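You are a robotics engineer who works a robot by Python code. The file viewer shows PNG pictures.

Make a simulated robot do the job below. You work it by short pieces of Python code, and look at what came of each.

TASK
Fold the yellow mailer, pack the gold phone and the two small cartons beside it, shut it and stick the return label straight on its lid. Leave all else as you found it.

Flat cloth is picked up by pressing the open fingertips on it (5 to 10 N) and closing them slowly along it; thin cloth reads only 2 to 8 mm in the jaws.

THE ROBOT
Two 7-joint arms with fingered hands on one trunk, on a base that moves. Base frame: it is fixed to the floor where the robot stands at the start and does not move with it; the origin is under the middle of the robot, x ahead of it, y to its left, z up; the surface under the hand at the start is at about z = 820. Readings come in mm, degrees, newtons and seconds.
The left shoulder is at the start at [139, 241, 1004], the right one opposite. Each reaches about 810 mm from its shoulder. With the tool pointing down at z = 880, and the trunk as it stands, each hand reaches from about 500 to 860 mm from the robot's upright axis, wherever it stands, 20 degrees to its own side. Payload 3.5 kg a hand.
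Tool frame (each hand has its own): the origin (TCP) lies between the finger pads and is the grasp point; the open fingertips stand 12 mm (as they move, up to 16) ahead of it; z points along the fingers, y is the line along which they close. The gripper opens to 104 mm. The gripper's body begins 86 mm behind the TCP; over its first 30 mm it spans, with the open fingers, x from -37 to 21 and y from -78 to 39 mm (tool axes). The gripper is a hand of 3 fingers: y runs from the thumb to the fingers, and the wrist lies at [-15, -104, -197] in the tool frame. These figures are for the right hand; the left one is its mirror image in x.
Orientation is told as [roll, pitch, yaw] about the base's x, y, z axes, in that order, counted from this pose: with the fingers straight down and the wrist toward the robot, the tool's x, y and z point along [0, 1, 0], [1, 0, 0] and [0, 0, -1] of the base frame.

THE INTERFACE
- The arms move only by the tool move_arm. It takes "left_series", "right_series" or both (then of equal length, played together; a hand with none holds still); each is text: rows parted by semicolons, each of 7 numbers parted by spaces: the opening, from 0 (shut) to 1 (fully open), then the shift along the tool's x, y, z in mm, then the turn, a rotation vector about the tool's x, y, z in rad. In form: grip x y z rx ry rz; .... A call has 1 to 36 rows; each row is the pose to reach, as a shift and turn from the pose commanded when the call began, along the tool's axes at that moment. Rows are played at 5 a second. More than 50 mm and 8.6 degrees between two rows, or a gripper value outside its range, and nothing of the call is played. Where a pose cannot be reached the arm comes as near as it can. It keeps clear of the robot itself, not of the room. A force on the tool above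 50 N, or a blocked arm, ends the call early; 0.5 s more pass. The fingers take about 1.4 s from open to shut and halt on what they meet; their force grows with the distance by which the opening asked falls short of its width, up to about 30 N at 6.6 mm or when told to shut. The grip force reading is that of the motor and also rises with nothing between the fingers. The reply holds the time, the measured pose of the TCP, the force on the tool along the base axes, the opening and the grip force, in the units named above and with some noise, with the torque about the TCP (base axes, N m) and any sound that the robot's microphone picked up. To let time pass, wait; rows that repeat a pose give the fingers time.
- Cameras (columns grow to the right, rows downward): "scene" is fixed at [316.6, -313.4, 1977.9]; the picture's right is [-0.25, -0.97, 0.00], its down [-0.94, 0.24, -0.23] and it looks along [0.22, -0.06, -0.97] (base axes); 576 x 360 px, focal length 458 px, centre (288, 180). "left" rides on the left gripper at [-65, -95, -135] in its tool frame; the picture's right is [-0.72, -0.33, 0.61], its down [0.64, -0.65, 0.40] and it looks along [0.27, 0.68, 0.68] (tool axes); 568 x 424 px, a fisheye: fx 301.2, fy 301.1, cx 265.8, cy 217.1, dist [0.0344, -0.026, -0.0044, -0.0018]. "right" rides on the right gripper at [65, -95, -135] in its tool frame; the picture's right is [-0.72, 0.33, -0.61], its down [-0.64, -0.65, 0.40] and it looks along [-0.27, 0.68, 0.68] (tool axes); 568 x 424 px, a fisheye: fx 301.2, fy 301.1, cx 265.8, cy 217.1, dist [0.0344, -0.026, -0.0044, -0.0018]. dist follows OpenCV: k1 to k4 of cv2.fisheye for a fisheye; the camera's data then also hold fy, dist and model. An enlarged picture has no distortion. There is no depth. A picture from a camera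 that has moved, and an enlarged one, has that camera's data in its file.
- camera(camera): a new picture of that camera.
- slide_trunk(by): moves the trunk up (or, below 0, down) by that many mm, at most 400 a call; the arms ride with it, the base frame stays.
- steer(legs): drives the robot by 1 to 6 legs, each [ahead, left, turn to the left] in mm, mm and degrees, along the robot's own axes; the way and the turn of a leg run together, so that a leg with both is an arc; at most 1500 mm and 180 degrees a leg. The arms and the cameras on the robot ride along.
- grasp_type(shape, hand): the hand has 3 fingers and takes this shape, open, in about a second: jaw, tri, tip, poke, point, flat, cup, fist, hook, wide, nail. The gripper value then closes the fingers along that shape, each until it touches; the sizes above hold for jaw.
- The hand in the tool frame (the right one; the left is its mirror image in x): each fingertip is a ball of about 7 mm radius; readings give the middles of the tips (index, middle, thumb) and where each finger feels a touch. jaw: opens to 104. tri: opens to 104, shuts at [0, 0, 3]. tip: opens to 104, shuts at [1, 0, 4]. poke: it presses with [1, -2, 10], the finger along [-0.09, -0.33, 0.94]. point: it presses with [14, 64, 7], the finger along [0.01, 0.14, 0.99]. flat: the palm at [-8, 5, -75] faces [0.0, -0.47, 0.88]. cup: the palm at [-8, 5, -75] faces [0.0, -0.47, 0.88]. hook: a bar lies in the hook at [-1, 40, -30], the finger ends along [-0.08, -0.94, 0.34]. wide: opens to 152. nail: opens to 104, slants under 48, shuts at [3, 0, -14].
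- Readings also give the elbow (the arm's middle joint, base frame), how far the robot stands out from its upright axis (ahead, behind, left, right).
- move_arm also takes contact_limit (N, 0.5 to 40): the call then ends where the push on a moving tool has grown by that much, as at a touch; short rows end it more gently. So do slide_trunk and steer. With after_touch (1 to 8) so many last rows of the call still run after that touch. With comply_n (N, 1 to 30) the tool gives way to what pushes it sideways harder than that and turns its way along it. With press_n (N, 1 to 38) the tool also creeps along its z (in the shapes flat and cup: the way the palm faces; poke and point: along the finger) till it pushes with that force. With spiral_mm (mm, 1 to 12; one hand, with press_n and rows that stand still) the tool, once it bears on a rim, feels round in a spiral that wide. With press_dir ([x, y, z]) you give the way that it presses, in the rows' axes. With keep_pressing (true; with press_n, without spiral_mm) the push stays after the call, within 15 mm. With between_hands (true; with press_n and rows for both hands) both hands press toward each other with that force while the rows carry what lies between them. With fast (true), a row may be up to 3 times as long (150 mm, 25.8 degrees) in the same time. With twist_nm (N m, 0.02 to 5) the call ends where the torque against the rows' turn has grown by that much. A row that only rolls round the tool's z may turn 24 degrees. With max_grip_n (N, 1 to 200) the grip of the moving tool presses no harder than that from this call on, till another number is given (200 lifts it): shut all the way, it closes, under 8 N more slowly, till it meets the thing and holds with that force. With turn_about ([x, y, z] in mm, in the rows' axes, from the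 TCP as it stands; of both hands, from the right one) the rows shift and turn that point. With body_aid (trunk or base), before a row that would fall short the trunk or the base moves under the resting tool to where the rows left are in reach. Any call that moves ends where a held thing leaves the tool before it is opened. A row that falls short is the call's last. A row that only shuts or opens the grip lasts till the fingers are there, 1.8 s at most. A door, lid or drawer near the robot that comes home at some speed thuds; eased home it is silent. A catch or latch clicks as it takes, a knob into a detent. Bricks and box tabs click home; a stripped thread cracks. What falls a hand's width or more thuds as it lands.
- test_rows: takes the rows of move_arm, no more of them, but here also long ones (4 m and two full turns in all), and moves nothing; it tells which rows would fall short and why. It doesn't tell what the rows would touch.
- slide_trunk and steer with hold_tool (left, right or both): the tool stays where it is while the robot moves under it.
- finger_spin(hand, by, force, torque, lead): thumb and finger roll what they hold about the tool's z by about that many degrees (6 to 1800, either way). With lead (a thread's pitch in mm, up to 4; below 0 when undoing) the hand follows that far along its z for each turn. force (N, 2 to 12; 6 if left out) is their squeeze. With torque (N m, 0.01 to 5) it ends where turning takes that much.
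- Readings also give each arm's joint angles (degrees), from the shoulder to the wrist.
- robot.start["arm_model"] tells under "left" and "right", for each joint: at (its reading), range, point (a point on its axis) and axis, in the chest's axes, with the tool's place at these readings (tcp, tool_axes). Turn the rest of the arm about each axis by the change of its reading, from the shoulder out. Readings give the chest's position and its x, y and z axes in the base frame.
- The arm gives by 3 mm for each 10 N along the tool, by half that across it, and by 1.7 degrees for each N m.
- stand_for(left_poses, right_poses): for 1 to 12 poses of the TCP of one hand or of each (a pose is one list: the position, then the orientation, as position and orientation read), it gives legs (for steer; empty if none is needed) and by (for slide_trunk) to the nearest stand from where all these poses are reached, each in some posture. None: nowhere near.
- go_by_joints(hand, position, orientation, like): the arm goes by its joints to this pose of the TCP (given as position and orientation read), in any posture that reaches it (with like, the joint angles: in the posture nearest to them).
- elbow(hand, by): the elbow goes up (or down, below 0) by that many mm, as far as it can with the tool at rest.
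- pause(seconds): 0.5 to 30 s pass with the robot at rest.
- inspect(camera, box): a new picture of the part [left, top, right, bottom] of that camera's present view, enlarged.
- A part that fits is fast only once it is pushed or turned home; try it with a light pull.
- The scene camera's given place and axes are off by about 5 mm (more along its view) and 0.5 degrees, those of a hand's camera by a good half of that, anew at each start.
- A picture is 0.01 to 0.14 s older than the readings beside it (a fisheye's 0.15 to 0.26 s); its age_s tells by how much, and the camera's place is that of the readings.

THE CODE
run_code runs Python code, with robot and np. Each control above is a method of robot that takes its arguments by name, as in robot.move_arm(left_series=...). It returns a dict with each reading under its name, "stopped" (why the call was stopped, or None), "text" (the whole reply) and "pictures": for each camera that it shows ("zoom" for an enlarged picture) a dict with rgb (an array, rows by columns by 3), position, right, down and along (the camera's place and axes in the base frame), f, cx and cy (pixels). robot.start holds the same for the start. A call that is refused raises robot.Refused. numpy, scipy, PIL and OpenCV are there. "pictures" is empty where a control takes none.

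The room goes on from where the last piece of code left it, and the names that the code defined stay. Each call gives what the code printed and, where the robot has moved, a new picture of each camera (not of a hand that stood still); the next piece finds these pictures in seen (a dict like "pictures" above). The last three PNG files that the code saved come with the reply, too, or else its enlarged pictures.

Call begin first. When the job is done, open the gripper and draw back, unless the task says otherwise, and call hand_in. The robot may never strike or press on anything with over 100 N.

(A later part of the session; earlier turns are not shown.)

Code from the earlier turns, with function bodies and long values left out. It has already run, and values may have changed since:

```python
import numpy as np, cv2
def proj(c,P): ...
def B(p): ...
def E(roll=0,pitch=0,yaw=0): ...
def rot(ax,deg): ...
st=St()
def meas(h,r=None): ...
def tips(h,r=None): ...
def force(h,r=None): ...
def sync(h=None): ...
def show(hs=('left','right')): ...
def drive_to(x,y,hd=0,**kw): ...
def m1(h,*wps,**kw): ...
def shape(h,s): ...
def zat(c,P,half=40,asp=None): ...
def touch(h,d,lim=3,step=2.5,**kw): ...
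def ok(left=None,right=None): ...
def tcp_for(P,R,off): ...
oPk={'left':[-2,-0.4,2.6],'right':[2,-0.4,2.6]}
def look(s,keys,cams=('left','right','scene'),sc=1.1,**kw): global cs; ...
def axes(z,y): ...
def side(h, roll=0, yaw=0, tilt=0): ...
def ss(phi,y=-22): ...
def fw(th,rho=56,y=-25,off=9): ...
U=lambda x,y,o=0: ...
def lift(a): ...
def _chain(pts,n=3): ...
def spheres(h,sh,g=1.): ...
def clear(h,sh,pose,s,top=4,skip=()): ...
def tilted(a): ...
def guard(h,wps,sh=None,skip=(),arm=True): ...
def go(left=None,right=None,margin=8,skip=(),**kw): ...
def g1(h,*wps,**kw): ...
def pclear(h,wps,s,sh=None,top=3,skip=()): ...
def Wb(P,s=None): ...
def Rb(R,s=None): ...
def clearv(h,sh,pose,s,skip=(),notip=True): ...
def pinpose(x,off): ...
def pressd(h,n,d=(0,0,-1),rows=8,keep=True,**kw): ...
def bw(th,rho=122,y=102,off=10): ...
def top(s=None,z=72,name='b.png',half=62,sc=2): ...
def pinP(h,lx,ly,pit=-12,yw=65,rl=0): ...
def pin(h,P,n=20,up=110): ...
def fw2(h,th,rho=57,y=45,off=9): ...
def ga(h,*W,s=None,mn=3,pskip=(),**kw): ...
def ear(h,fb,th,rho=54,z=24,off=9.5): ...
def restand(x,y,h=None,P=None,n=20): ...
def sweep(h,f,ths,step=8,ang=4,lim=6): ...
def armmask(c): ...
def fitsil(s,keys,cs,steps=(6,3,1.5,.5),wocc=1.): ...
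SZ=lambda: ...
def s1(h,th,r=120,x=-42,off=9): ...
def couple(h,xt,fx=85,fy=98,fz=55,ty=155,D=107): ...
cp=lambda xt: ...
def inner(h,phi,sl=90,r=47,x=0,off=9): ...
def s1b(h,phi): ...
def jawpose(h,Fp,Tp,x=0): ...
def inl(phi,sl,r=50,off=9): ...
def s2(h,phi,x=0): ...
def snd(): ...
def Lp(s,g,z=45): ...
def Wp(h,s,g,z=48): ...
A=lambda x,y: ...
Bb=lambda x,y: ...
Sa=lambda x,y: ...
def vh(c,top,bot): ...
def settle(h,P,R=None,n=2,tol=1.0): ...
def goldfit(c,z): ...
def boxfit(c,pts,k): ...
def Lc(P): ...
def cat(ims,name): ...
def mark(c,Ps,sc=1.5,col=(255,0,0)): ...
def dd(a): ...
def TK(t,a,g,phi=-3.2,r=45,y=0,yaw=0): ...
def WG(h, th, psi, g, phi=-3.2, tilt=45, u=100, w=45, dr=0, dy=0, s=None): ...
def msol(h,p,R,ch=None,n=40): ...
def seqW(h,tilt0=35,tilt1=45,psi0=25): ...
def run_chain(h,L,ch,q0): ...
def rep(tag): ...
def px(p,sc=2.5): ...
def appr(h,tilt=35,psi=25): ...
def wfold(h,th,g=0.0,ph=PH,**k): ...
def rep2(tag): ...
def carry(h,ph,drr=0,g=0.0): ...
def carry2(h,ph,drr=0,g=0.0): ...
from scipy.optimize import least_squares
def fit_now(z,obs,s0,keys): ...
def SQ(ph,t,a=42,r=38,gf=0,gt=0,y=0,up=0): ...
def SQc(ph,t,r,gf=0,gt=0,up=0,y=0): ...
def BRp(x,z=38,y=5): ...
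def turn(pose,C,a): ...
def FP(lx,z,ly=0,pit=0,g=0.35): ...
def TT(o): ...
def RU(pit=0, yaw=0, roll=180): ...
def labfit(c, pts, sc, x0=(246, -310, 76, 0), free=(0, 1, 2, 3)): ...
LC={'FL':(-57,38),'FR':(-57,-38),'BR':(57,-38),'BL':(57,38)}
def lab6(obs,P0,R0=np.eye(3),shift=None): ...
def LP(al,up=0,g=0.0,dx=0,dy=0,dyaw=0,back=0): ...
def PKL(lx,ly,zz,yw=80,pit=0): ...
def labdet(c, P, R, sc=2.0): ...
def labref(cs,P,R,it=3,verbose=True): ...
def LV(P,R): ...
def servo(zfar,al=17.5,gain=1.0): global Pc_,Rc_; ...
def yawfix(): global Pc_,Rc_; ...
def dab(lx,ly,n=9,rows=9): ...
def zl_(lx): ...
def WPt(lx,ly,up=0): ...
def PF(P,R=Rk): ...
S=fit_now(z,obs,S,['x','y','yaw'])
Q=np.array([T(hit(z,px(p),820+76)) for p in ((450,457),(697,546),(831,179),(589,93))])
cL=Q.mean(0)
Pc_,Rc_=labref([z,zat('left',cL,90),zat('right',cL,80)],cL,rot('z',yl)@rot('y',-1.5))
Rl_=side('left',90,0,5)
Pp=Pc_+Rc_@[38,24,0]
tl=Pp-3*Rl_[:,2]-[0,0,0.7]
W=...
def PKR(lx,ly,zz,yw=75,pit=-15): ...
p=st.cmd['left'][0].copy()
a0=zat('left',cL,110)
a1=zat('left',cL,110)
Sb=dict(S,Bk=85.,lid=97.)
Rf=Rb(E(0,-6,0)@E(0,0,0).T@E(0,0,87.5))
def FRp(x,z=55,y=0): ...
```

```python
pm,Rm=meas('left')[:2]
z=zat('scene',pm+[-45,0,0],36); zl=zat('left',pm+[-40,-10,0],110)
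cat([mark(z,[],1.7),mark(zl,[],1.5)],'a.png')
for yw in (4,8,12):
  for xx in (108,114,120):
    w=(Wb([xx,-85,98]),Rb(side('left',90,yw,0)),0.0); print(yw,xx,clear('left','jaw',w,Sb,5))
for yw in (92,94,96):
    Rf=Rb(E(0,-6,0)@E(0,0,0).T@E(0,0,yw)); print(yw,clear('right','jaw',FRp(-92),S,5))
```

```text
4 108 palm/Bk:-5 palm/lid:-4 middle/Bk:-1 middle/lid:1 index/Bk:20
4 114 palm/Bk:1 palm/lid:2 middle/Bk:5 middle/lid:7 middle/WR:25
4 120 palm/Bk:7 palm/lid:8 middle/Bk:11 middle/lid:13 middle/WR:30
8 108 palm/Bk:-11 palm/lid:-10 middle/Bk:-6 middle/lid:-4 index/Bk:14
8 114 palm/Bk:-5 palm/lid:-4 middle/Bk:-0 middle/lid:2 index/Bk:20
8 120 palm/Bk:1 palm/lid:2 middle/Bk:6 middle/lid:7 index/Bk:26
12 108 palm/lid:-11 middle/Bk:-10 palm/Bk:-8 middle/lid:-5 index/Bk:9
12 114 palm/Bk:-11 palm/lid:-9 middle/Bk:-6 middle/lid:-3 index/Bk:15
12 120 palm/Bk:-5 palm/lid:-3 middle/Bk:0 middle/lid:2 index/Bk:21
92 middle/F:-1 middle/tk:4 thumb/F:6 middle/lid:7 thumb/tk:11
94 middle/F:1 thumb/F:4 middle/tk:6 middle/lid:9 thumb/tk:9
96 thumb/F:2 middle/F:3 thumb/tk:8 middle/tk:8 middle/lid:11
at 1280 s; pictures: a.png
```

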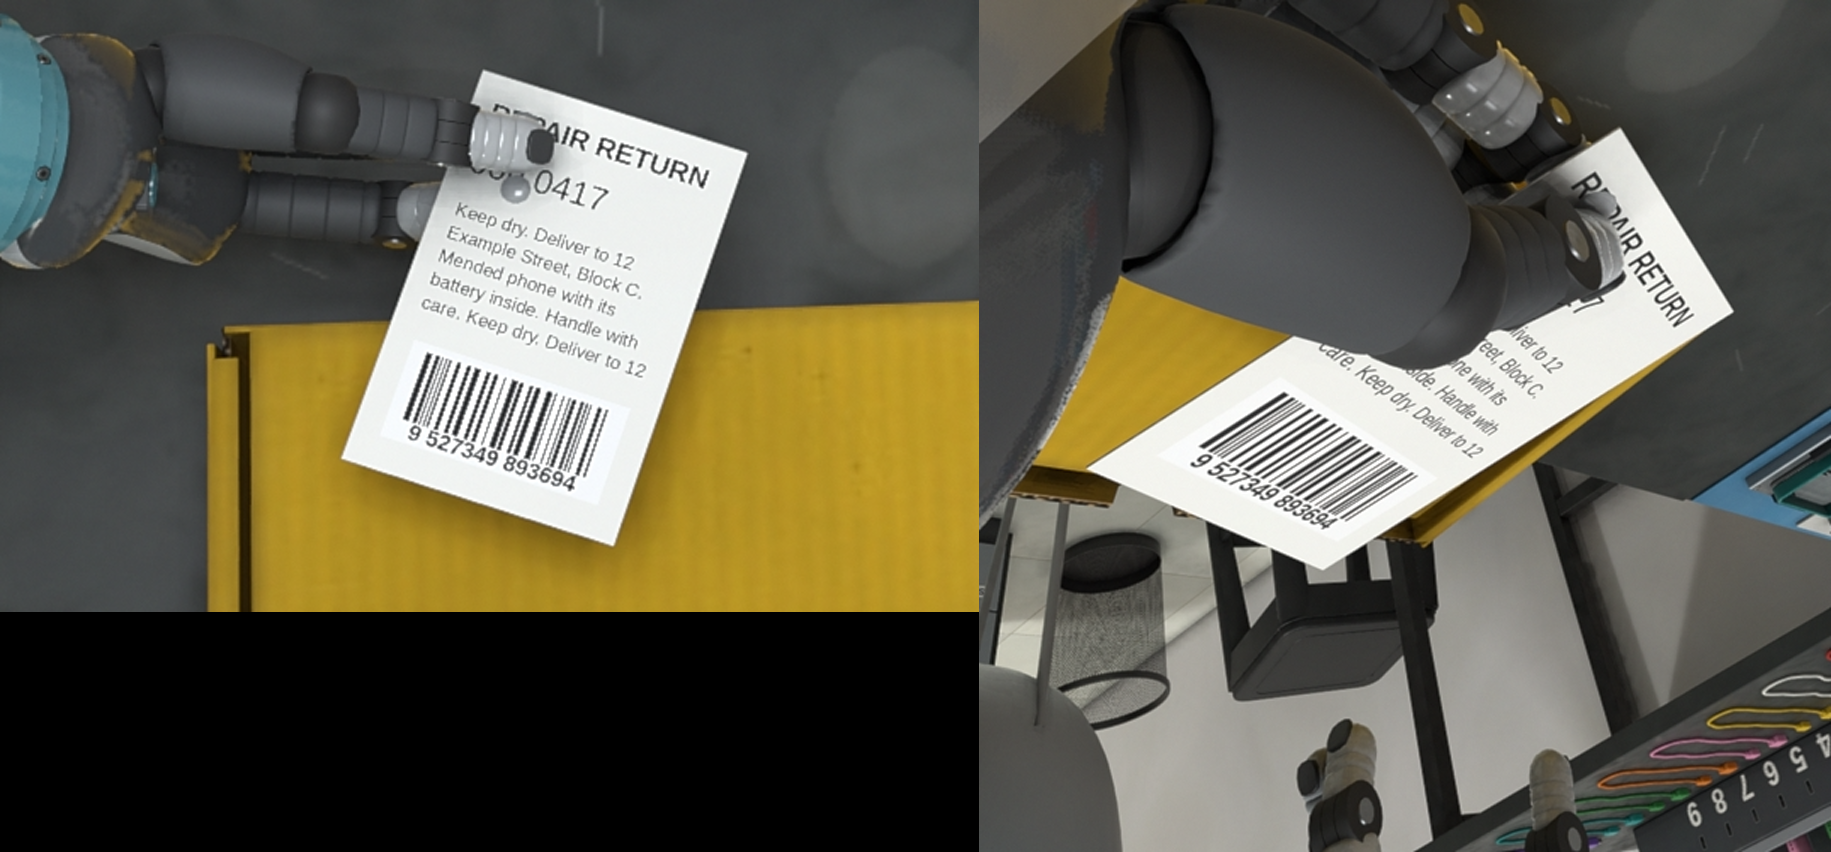

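```python
oL=(zl,{'FL':(1087-979,467),'FR':(1323-979,570),'BR':(1733-979,311),'BL':(1620-979,128)},1.5)
oS=(z,{'FL':(342,458),'FR':(614,546),'BR':(747,153),'BL':(483,70)},1.7)
P_,R_=lab6([oL,oS],pm+[-45,-10,0],rot('z',-17),shift=1)
inL=(Rm.T@(P_-pm),Rm.T@R_)
Rp_=Rb(side('left',90,7,0))
def LPp(x,y=-80,zz=96): return (Wb([x,y,zz]),Rp_,0.0)
w=LPp(112); print('label corners z',[(w[0]+w[1]@(inL[0]+inL[1]@[*LC[k],0]))[2].round(1) for k in LC])
Rf=Rb(E(0,-6,0)@E(0,0,0).T@E(0,0,95.5))
W=[LPp(132,0,120),LPp(132,-80,110),LPp(128)]
print(ok(left=W+[LPp(108)]),guard('left',W),pclear('left',W,Sb))
g1('right',FRp(-104,130),quiet=True); m1('right',FRp(-104),step=8,contact_limit=3,quiet=True); print(settle('right',FRp(-96)[0]))
m1('right',FRp(-90),None,step=1,contact_limit=1.2,quiet=True); print(Lc(meas('right')[0]).round(1),st.last.get('right_touch'))
g1('left',*W,quiet=True,step=15)
m1('left',LPp(110),step=1.5,contact_limit=2.5,quiet=True); rep2('touch'); print(Lc(meas('left')[0]).round(1),st.last.get('left_touch'),st.last.get('right_touch'))
z=zat('scene',Wb([25,0,70]),55); cat([mark(z,[],2.5)],'b.png')
```

```text
label c [ -2.8  28.3 125.7] ypr [-16.4   5.1  -0.5] shift [-2.8 -1.2  1.9] res 0.8
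label corners z [np.float64(103.2), np.float64(110.2), np.float64(102.8), np.float64(95.8)]
True [((94, 'cam', 3), 'shelf'), ((132, 'forearm', 2), 'ltray')] [('palm/Bk', (10.0, '10/10')), ('palm/lid', (11.0, '10/10')), ('middle/Bk', (15.0, '10/10'))]
[ 0.6 -0.2 -0.7]
[-89.2  -1.3  49.3] None
left p [ 36.2 -70.5  93.8] ori [-119.9   89.8  -20. ] F [ 0.9  0.6 -0.4] open 0.0 gf 9.7 jaw q [ 64  15 -60  69  89 -53 132] elb [-231.  296.  198.]
  >> stopped in row 12 (left hand): the force on the tool changed by as much as was asked; the commanded pose now lies on the row's line, as far along as the tool got ['left_touch: [[-6.9, 0.0, 4.3], [9.8, -1.0, 2.4], [-0.4, -1.5, 3.2]]', 'right_touch: [-, [-16.3, 53.7, 4.3], [-7.0, -55.4, 4.0]]', "stopped in row 12 (left hand): the force on the tool changed by as much as was asked; the commanded pose now lies on the row's line, as far along as the tool got"]
touch l F[ 0.9  0.6 -0.4] T[ 0.02 -0.05 -0.08] e[0. 0. 0.] o0  r F[-1.1  0.2  0.1] T[-0.03  0.04  0.01] e[ 0.2 -1.2 -4.4] o94  stopped in row 12 (left hand): the force on the tool changed by as much as was asked; the commanded pose now lies on the row's line, as far along as the tool got
[110.7 -80.8  93.8] [[-6.9, 0.0, 4.3], [9.8, -1.0, 2.4], [-0.4, -1.5, 3.2]] [None, [-16.3, 53.7, 4.3], [-7.0, -55.4, 4.0]]
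at 1297 s; pictures: scene, right, left, b.png
```

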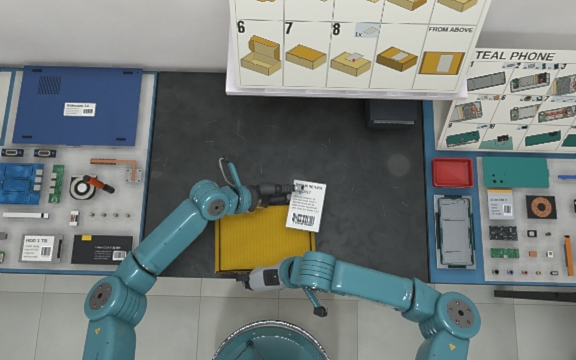

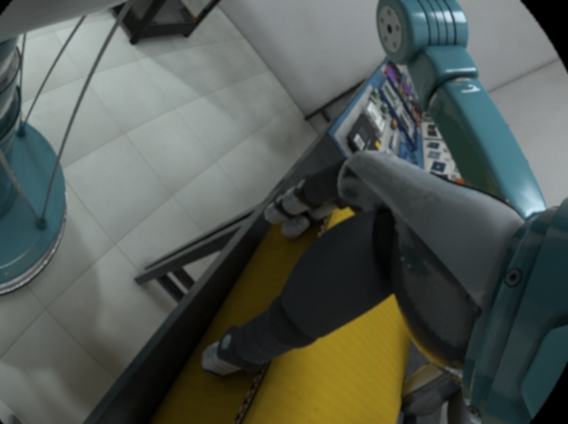

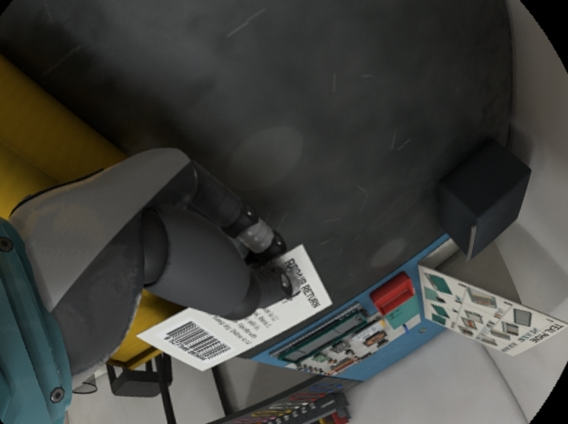

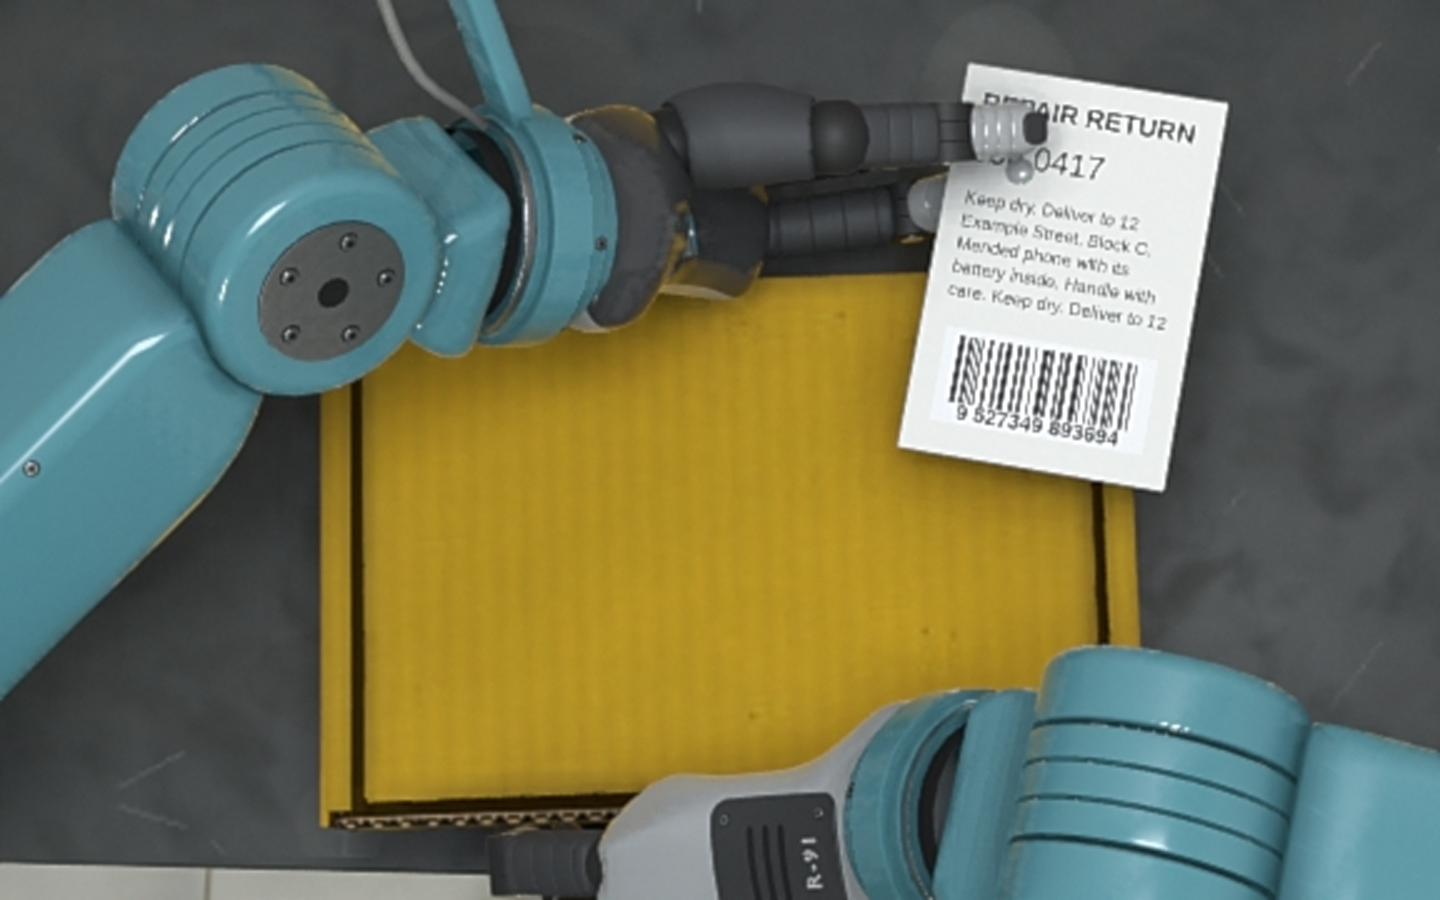

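```python
Rz=rot('z',S['yaw'])
for i in range(7):
    m1('left',st.cmd['left'][0]+Rz@[-1.5,0,0],None,None,step=1,quiet=True); rep2(i); snd()
    if force('left')[0]>5.5: break
z=zat('scene',Wb([25,0,70]),55); cat([mark(z,[],2.5)],'b.png')
```

```text
0 l F[1.8 0.6 0.4] T[ 0.04 -0.01 -0.18] e[0.1 0.1 0.4] o0  r F[-0.8  0.1 -0.4] T[ 0.05  0.02 -0.02] e[ 0.4 -1.1 -4.2] o92  
1 l F[ 2.   0.9 -1. ] T[-0.03 -0.06 -0.22] e[1.  0.9 0.6] o0  r F[-2.8 -1.3  0.9] T[-0.01  0.03  0.08] e[ 0.2 -1.2 -4.2] o95  
2 l F[ 2.4  0.2 -0.3] T[-0.05 -0.09 -0.26] e[-0.7 -0.   2.1] o0  r F[-2.3  0.1 -1.1] T[-0.03  0.04  0.01] e[ 0.3 -1.2 -4.4] o90  
3 l F[ 3.4 -0.1  0.5] T[-0.06 -0.1  -0.27] e[0.3 0.  2.2] o0  r F[-2.7  0.5 -0.7] T[ 0.01  0.   -0.02] e[ 0.2 -0.9 -4.2] o91  
4 l F[ 3.8 -0.1 -0.5] T[-0.03 -0.1  -0.28] e[0.5 0.3 2.8] o0  r F[-3.6 -0.6 -0.4] T[-0.01 -0.01  0.07] e[-0.2 -1.2 -4.2] o92  
5 l F[ 5.1 -0.3  0.9] T[-0.03 -0.13 -0.39] e[2.3 0.7 1.6] o0  r F[-4.5 -1.2 -0.1] T[-0.02  0.03  0.07] e[-0.3 -1.  -4.2] o92  
6 l F[ 6.1  0.1 -0.4] T[-0.08 -0.15 -0.51] e[1.2 1.4 2.1] o0  r F[-5.6  0.2 -0.1] T[-0.02  0.    0.08] e[-0.3 -1.8 -4.9] o91
at 1305 s; pictures: scene, left, b.png
```

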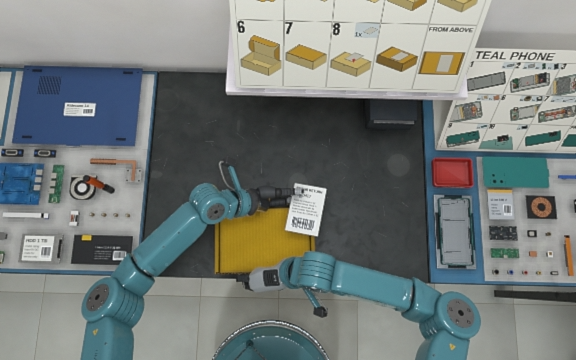

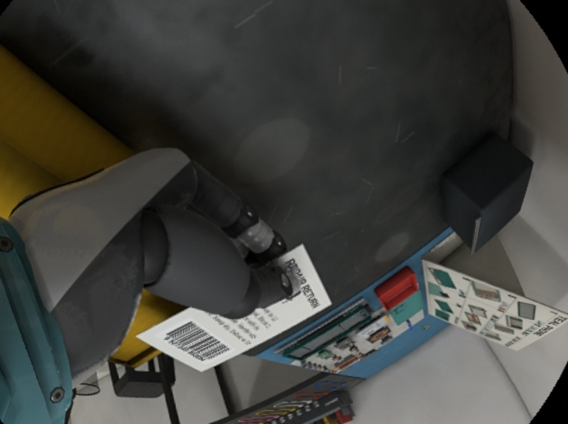

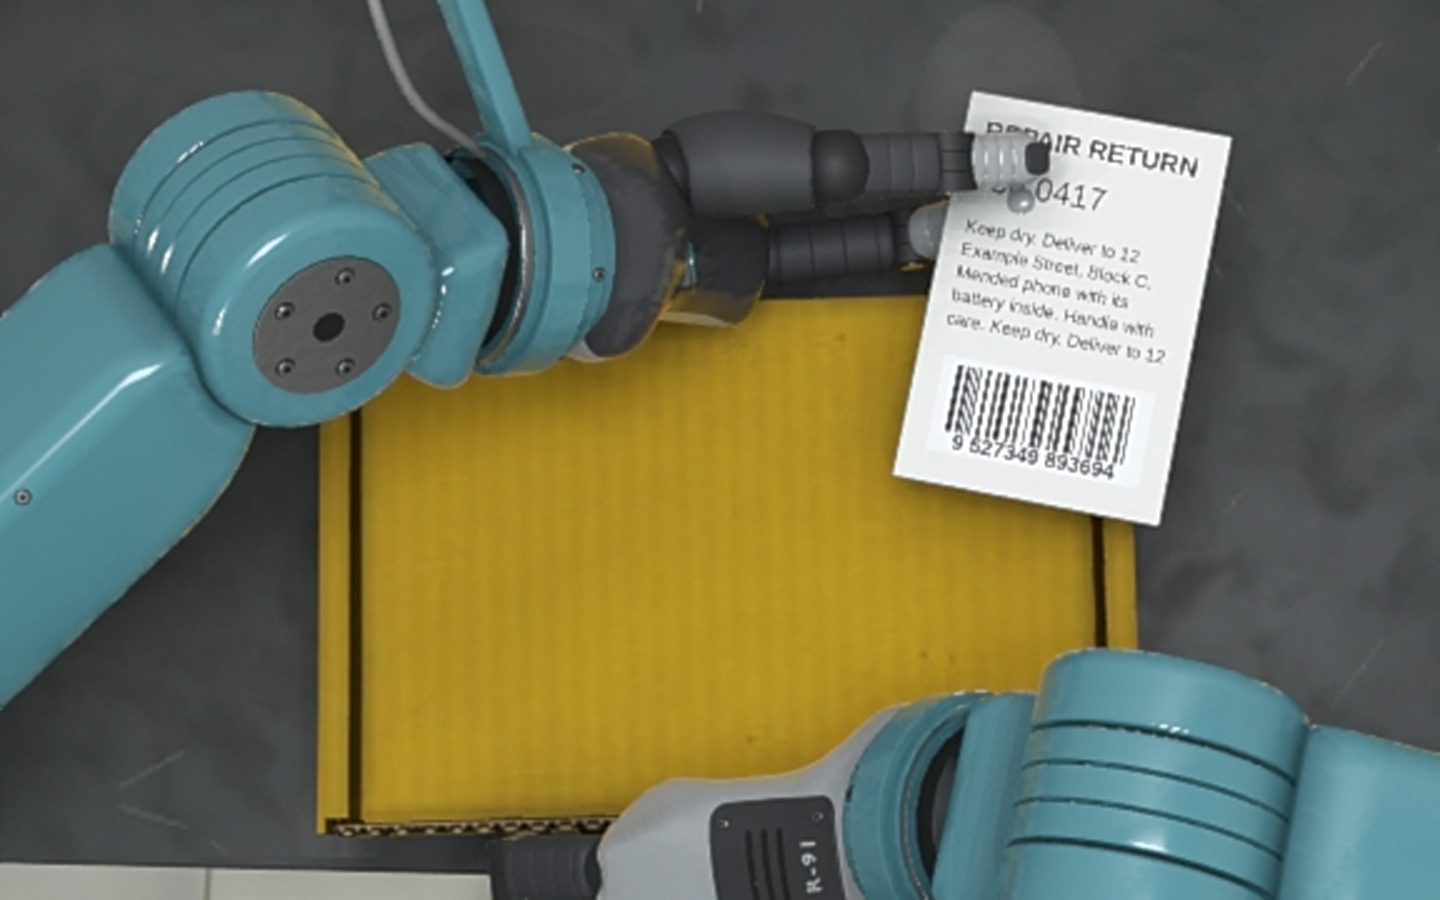

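```python
m1('left',st.cmd['left'][0]+Rz@[18,0,0],step=2,quiet=True)
g1('left',st.cmd['left'][0]+Rz@[0,40,70],([50,120,175],side('left',90,15,0)),quiet=True,step=20)
m1('right',st.cmd['right'][0]+Rz@[22,0,0],None,step=3,contact_limit=5,quiet=True); rep2('push')
m1('right',st.cmd['right'][0]+Rz@[-14,0,0],step=4,quiet=True)
g1('right',st.cmd['right'][0]+[0,0,90],([-110,-230,170],E(0,0,80),0.3),quiet=True)
z=zat('scene',Wb([25,0,70]),55); cat([mark(z,[],2.5)],'b.png')
```

```text
push l F[-0.1 -0.5 -0.4] T[ 0.03  0.   -0.01] e[ 0.4 -0.2  0.4] o0  r F[-0.8 -0.1 -0.4] T[-0.02 -0.02  0.02] e[ 0.  -0.9 -3. ] o94
at 1316 s; pictures: scene, right, left, b.png
```

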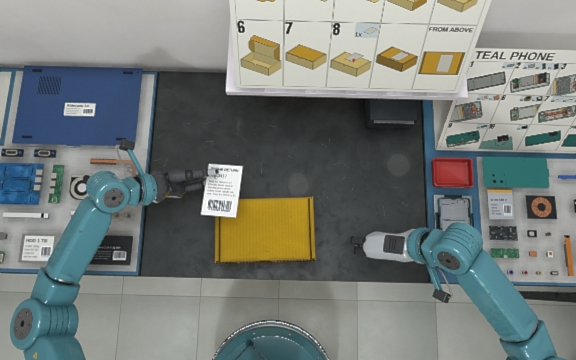

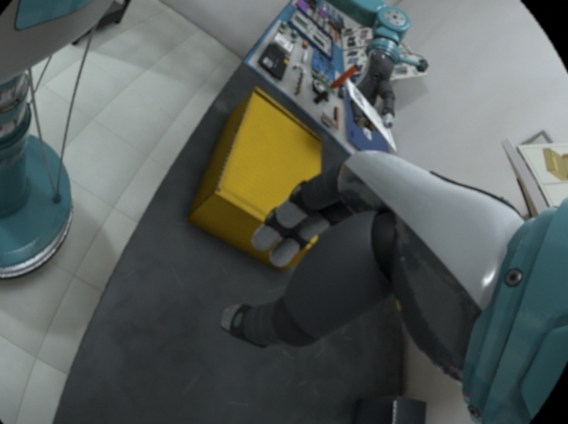

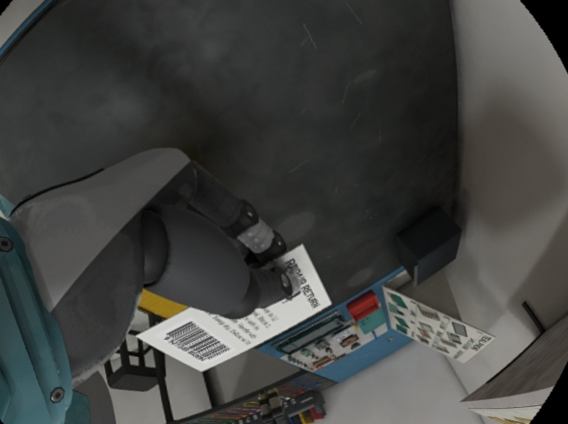

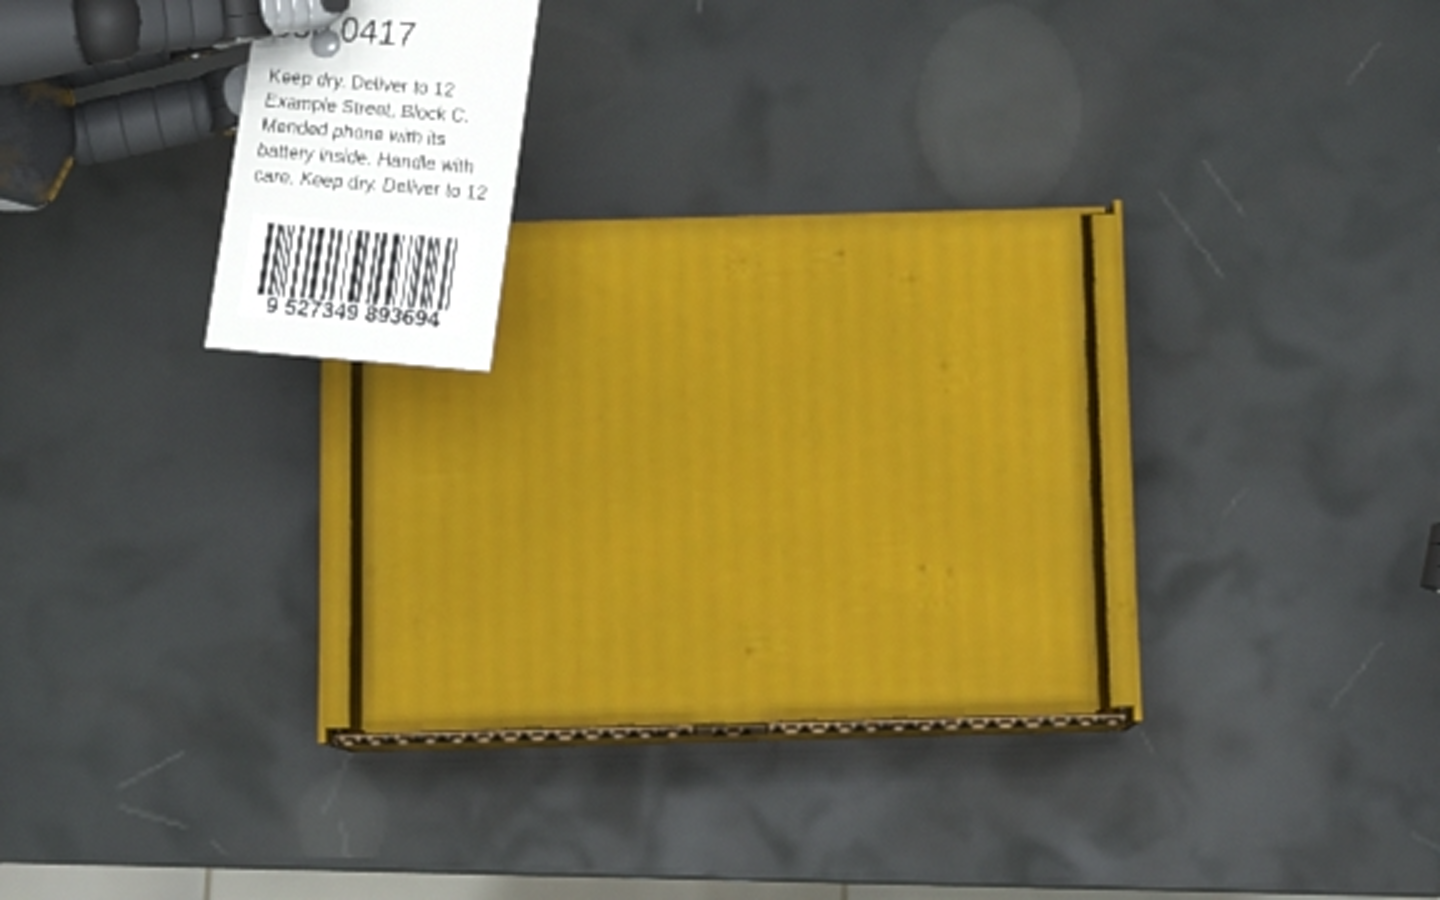

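```python
def LH(c,Rl): 
    Rh=Rl@inL[1].T; return (np.array(c,float)-Rh@inL[0],Rh,0.0)
cH=np.array([35,-50,165.]); RlH=rot('y',-3)
w=LH(cH,RlH); print(w[0].round(0),ok(left=[w]),guard('left',[w]))
near=cH-RlH@[46.5,0,0]
W=[([-60,-270,190],RU(40,20,80),0.3),([-60,-270,190],RU(20,0,135),0.3),([-60,-230,180],RU(5,0,180),0.3),(near+[-48,-60,5],RU(2,0)),near+[-45,0,0]]
print(ok(right=W+[near]),guard('right',W),pclear('right',W,S))
g1('left',w,step=15,ang=4,quiet=True)
g1('right',*W,quiet=True); m1('right',None,None,quiet=True); show()
z=zat('scene',cH,34); zr=zat('right',cH,95); zl=zat('left',cH,110)
cat([mark(c_,[cH+RlH@[*LC[k],0] for k in LC],1.1) for c_ in (z,zr,zl)],'a.png')
```

```text
[ 71. -25. 164.] True [((54, 'cam', 4), 'shelf'), ((127, 'forearm', 0), 'screwdriver')]
True [((165, 'cam', 4), 'rtray'), ((218, 'thumb', 10), 'shelf')] [('middle/IR', (45.0, '29/34')), ('middle/SR', (46.0, '28/34')), ('middle/WR', (48.0, '29/34'))]
left p [ 71.2 -25.6 165. ] ori [-67.2  81.8  39.9] F [ 0.5  0.2 -0.6] open 0.0 gf 9.9 jaw q [ 71  22 -60  78  80 -55 145] elb [-222.  329.  235.]
right p [-56.5 -51.9 158.1] ori [   1.6   87.9 -178.4] F [ 0.8 -0.1  0.5] open 30.0 gf 0.0 jaw q [  64   18  -77  125    9 -108 -100] elb [-235. -305.  192.]
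  >> None ['left_touch: [[-7.2, 0.2, 4.7], [10.2, -0.9, 1.2], [-0.9, -1.3, 3.8]]']
at 1325 s; pictures: scene, right, left, a.png
```

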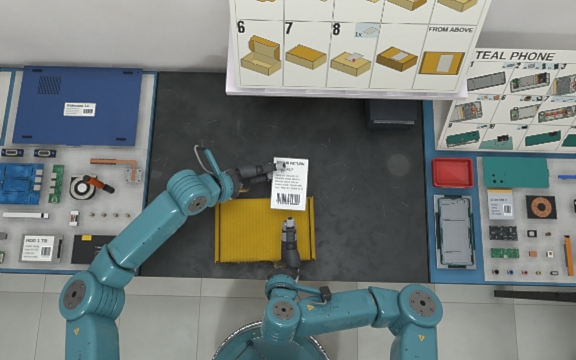

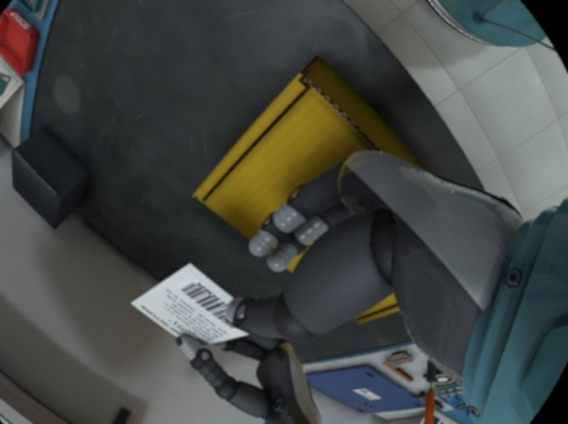

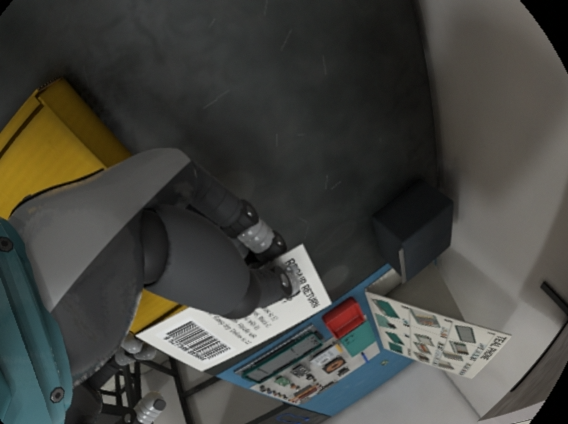

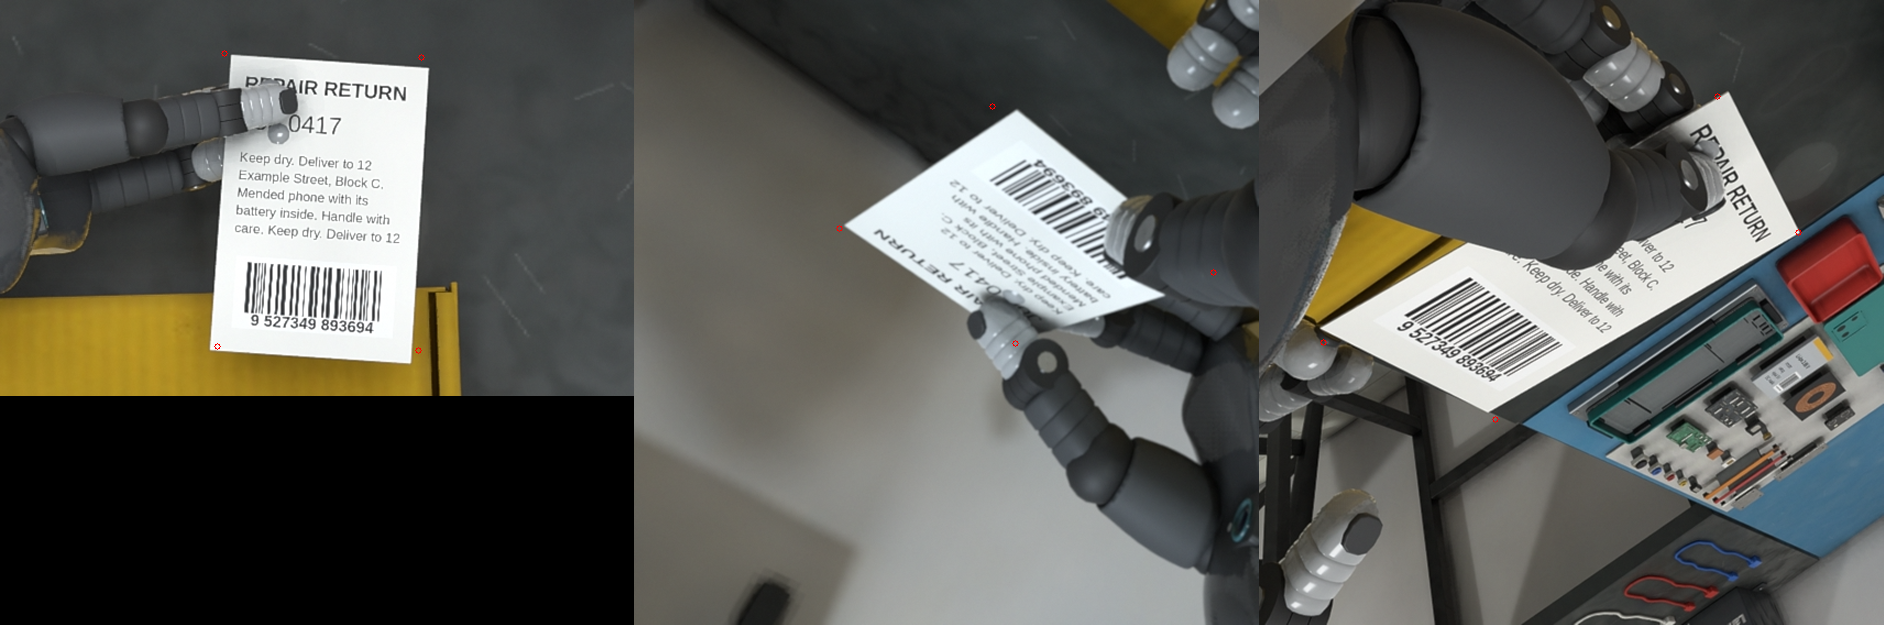

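```python
oR=(zr,{'FR':(1017-634,110),'BR':(844-634,225)},1.1)
oS=(z,{'FL':(210,350),'FR':(411,362),'BR':(429,68),'BL':(231,56)},1.1)
oL=(zl,{'FL':(1318-1259,332),'FR':(1491-1259,411),'BR':(1799-1259,229),'BL':(1729-1259,92)},1.1)
P_,R_=lab6([oL,oS,oR],cH,RlH,shift=1)
print('right-cam only (position):')
def f(v): return np.concatenate([np.array(proj(zr,B(P_+v+R_@[*LC[k],0])))-np.array(px(p,1.1)) for k,p in oR[1].items()])
o=least_squares(f,np.zeros(3)); print(o.x.round(1),o.fun.round(1))
Pn=P_+o.x*0.6; Rr=R_@rot('y',5)@RU(0,0)
gp=Pn+R_@[-57+13,0,0]-3*Rr[:,2]+0.7*Rr[:,1]+1.5*Rr[:,0]*0
print(gp.round(1))
m1('right',(gp-35*R_[:,0],Rr,0.3),None,quiet=True); print(settle('right',gp-35*R_[:,0]))
m1('right',st.cmd['right'][0]+35*R_[:,0],step=5,quiet=True); print(settle('right',gp,tol=0.8))
p=st.cmd['right'][0].copy()
m1('right',(p,Rr,0.1),None,None,quiet=True,max_grip_n=12); print(st.last['right_opening'],st.last.get('right_touch'))
z=zat('scene',cH,34); zr=zat('right',cH,95); zl=zat('left',cH,110)
cat([mark(c_,[],1.1) for c_ in (z,zr,zl)],'a.png')
```

```text
label c [ 36.5 -47.4 164.7] ypr [-2.3 -3.4  2.1] shift [-4.6 -2.8  1.4] res 5.2
right-cam only (position):
[-3.5 -0.   0.8] [-0.2 -0.2  0.2  0.3]
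[-12.6 -45.5 161.9]
[-0.4 -0.1 -1.2]
[1.9 0.4 0.6]
8.9 None
at 1334 s; pictures: scene, right, a.png
```

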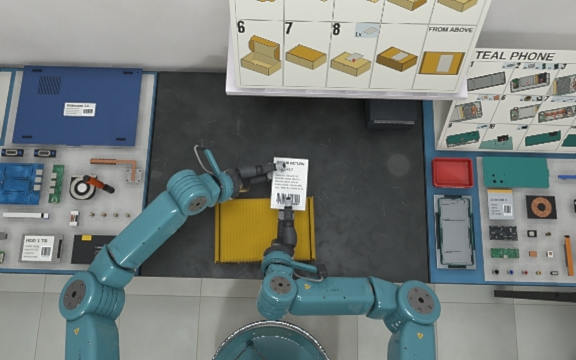

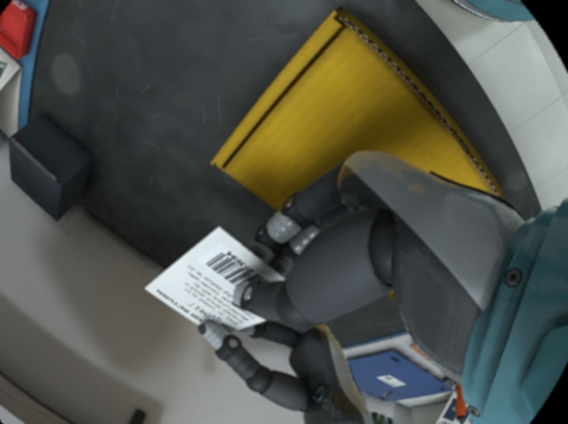

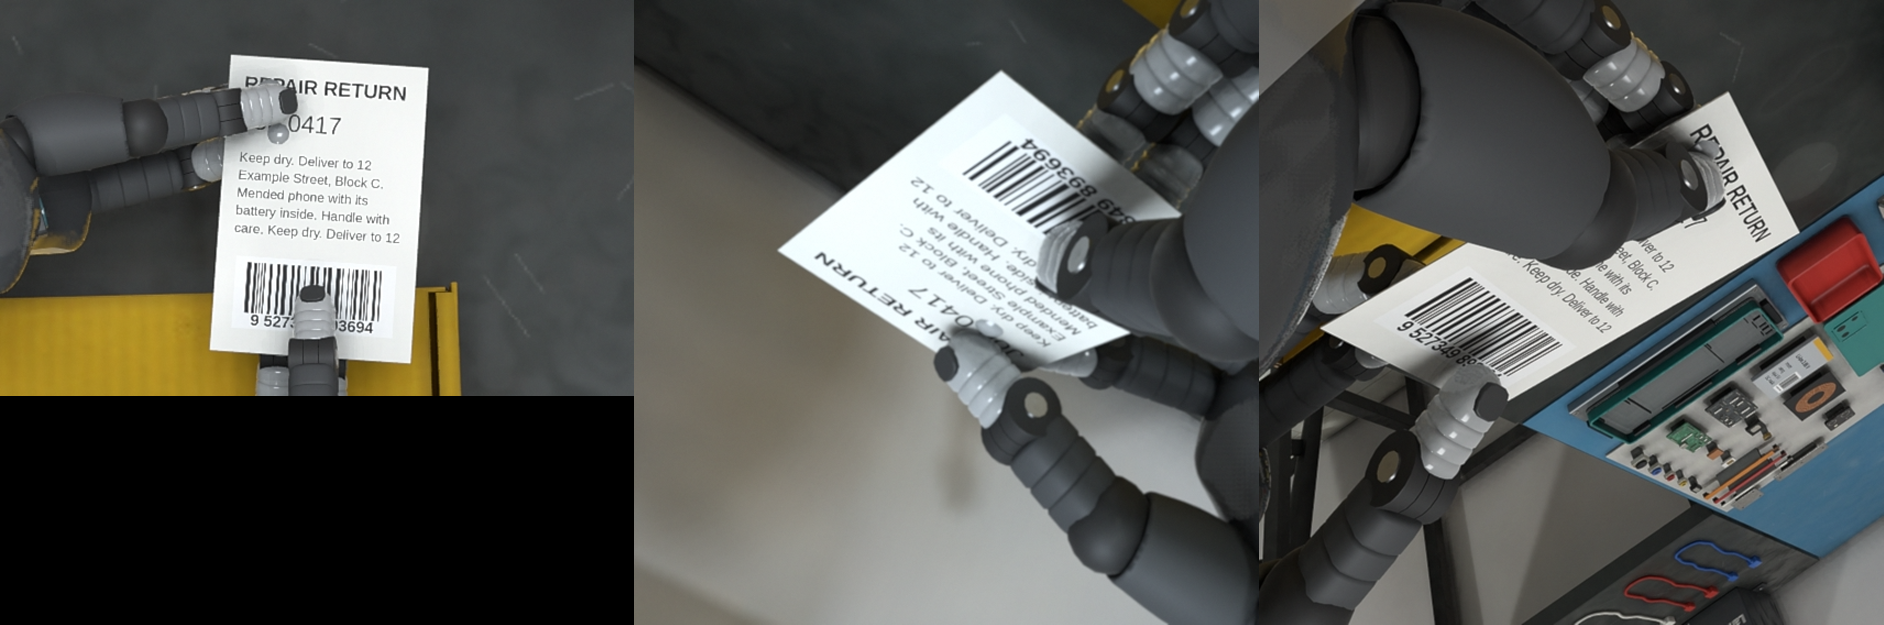

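```python
p=p-2.5*R_[:,0]
m1('right',(p,Rr,0.1),None,quiet=True)
m1('right',(p,Rr,0.0),None,None,None,None,None,max_grip_n=12,quiet=True); rep2('both'); print(st.last.get('right_touch'),st.last['right_finger_force'])
tc=st.last.get('right_touch')
assert tc and all(tc)
pl,Rl=st.cmd['left']
m1('left',(pl,Rl,0.35),None,None,None,quiet=True); print(st.last['stopped'],st.last.get('right_touch'))
pl,Rl=st.cmd['left']
m1('left',(pl-45*Rl[:,2],Rl,0.35),step=6,quiet=True)
g1('left',([20,170,190],side('left',45,10,25),0.35),([-40,210,200],side('left',0,15,55)),([-90,220,190],E(0,-10,-70)),quiet=True)
shape('left','poke')
drive_to(-630,-30,hold_tool='right'); sync(); show()
z=zat('scene',Wb([55,-20,110]),55); cat([mark(z,[],2.5)],'b.png'); zr=zat('right',cH,95); cat([mark(zr,[],1.5)],'a.png')
```

```text
both l F[-1.1 -0.3  1.1] T[0.02 0.01 0.  ] e[ 0.3 -0.3  0.5] o0  r F[ 1.5  0.5 -0.2] T[0.04 0.03 0.  ] e[ 0.7 -2.4 -4.5] o0  
[[7.0, 0.3, 4.6], [-10.8, 1.0, 3.3], [0.0, 0.0, 2.5]] 11.8
None [[6.7, -0.1, 3.7], [-11.2, 1.4, 2.5], [1.2, 0.2, 3.3]]
robot at [-629.  -31.    0.] -0.4 None
left p [-159.5  179.6  191.2] ori [ -0.1 -10.1 -70.3] F [-0.1  0.4  0.2] open 0.0 gf 0.1 poke q [ 75  66 -59 110 109 -61 -33] elb [-415.  475.  315.]
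right p [-15.  -45.7 163.9] ori [-51.9  87.4 125.7] F [ 0.2 -0.  -0.1] open 0.0 gf 12.3 jaw q [  70    8  -73   94   12  -90 -104] elb [-288. -291.  221.]
  >> None ['right_touch: [[6.6, 1.3, 3.6], [-10.5, 0.2, 3.6], [1.4, -0.2, 2.7]]']
at 1349 s; pictures: scene, right, left, b.png, a.png
```

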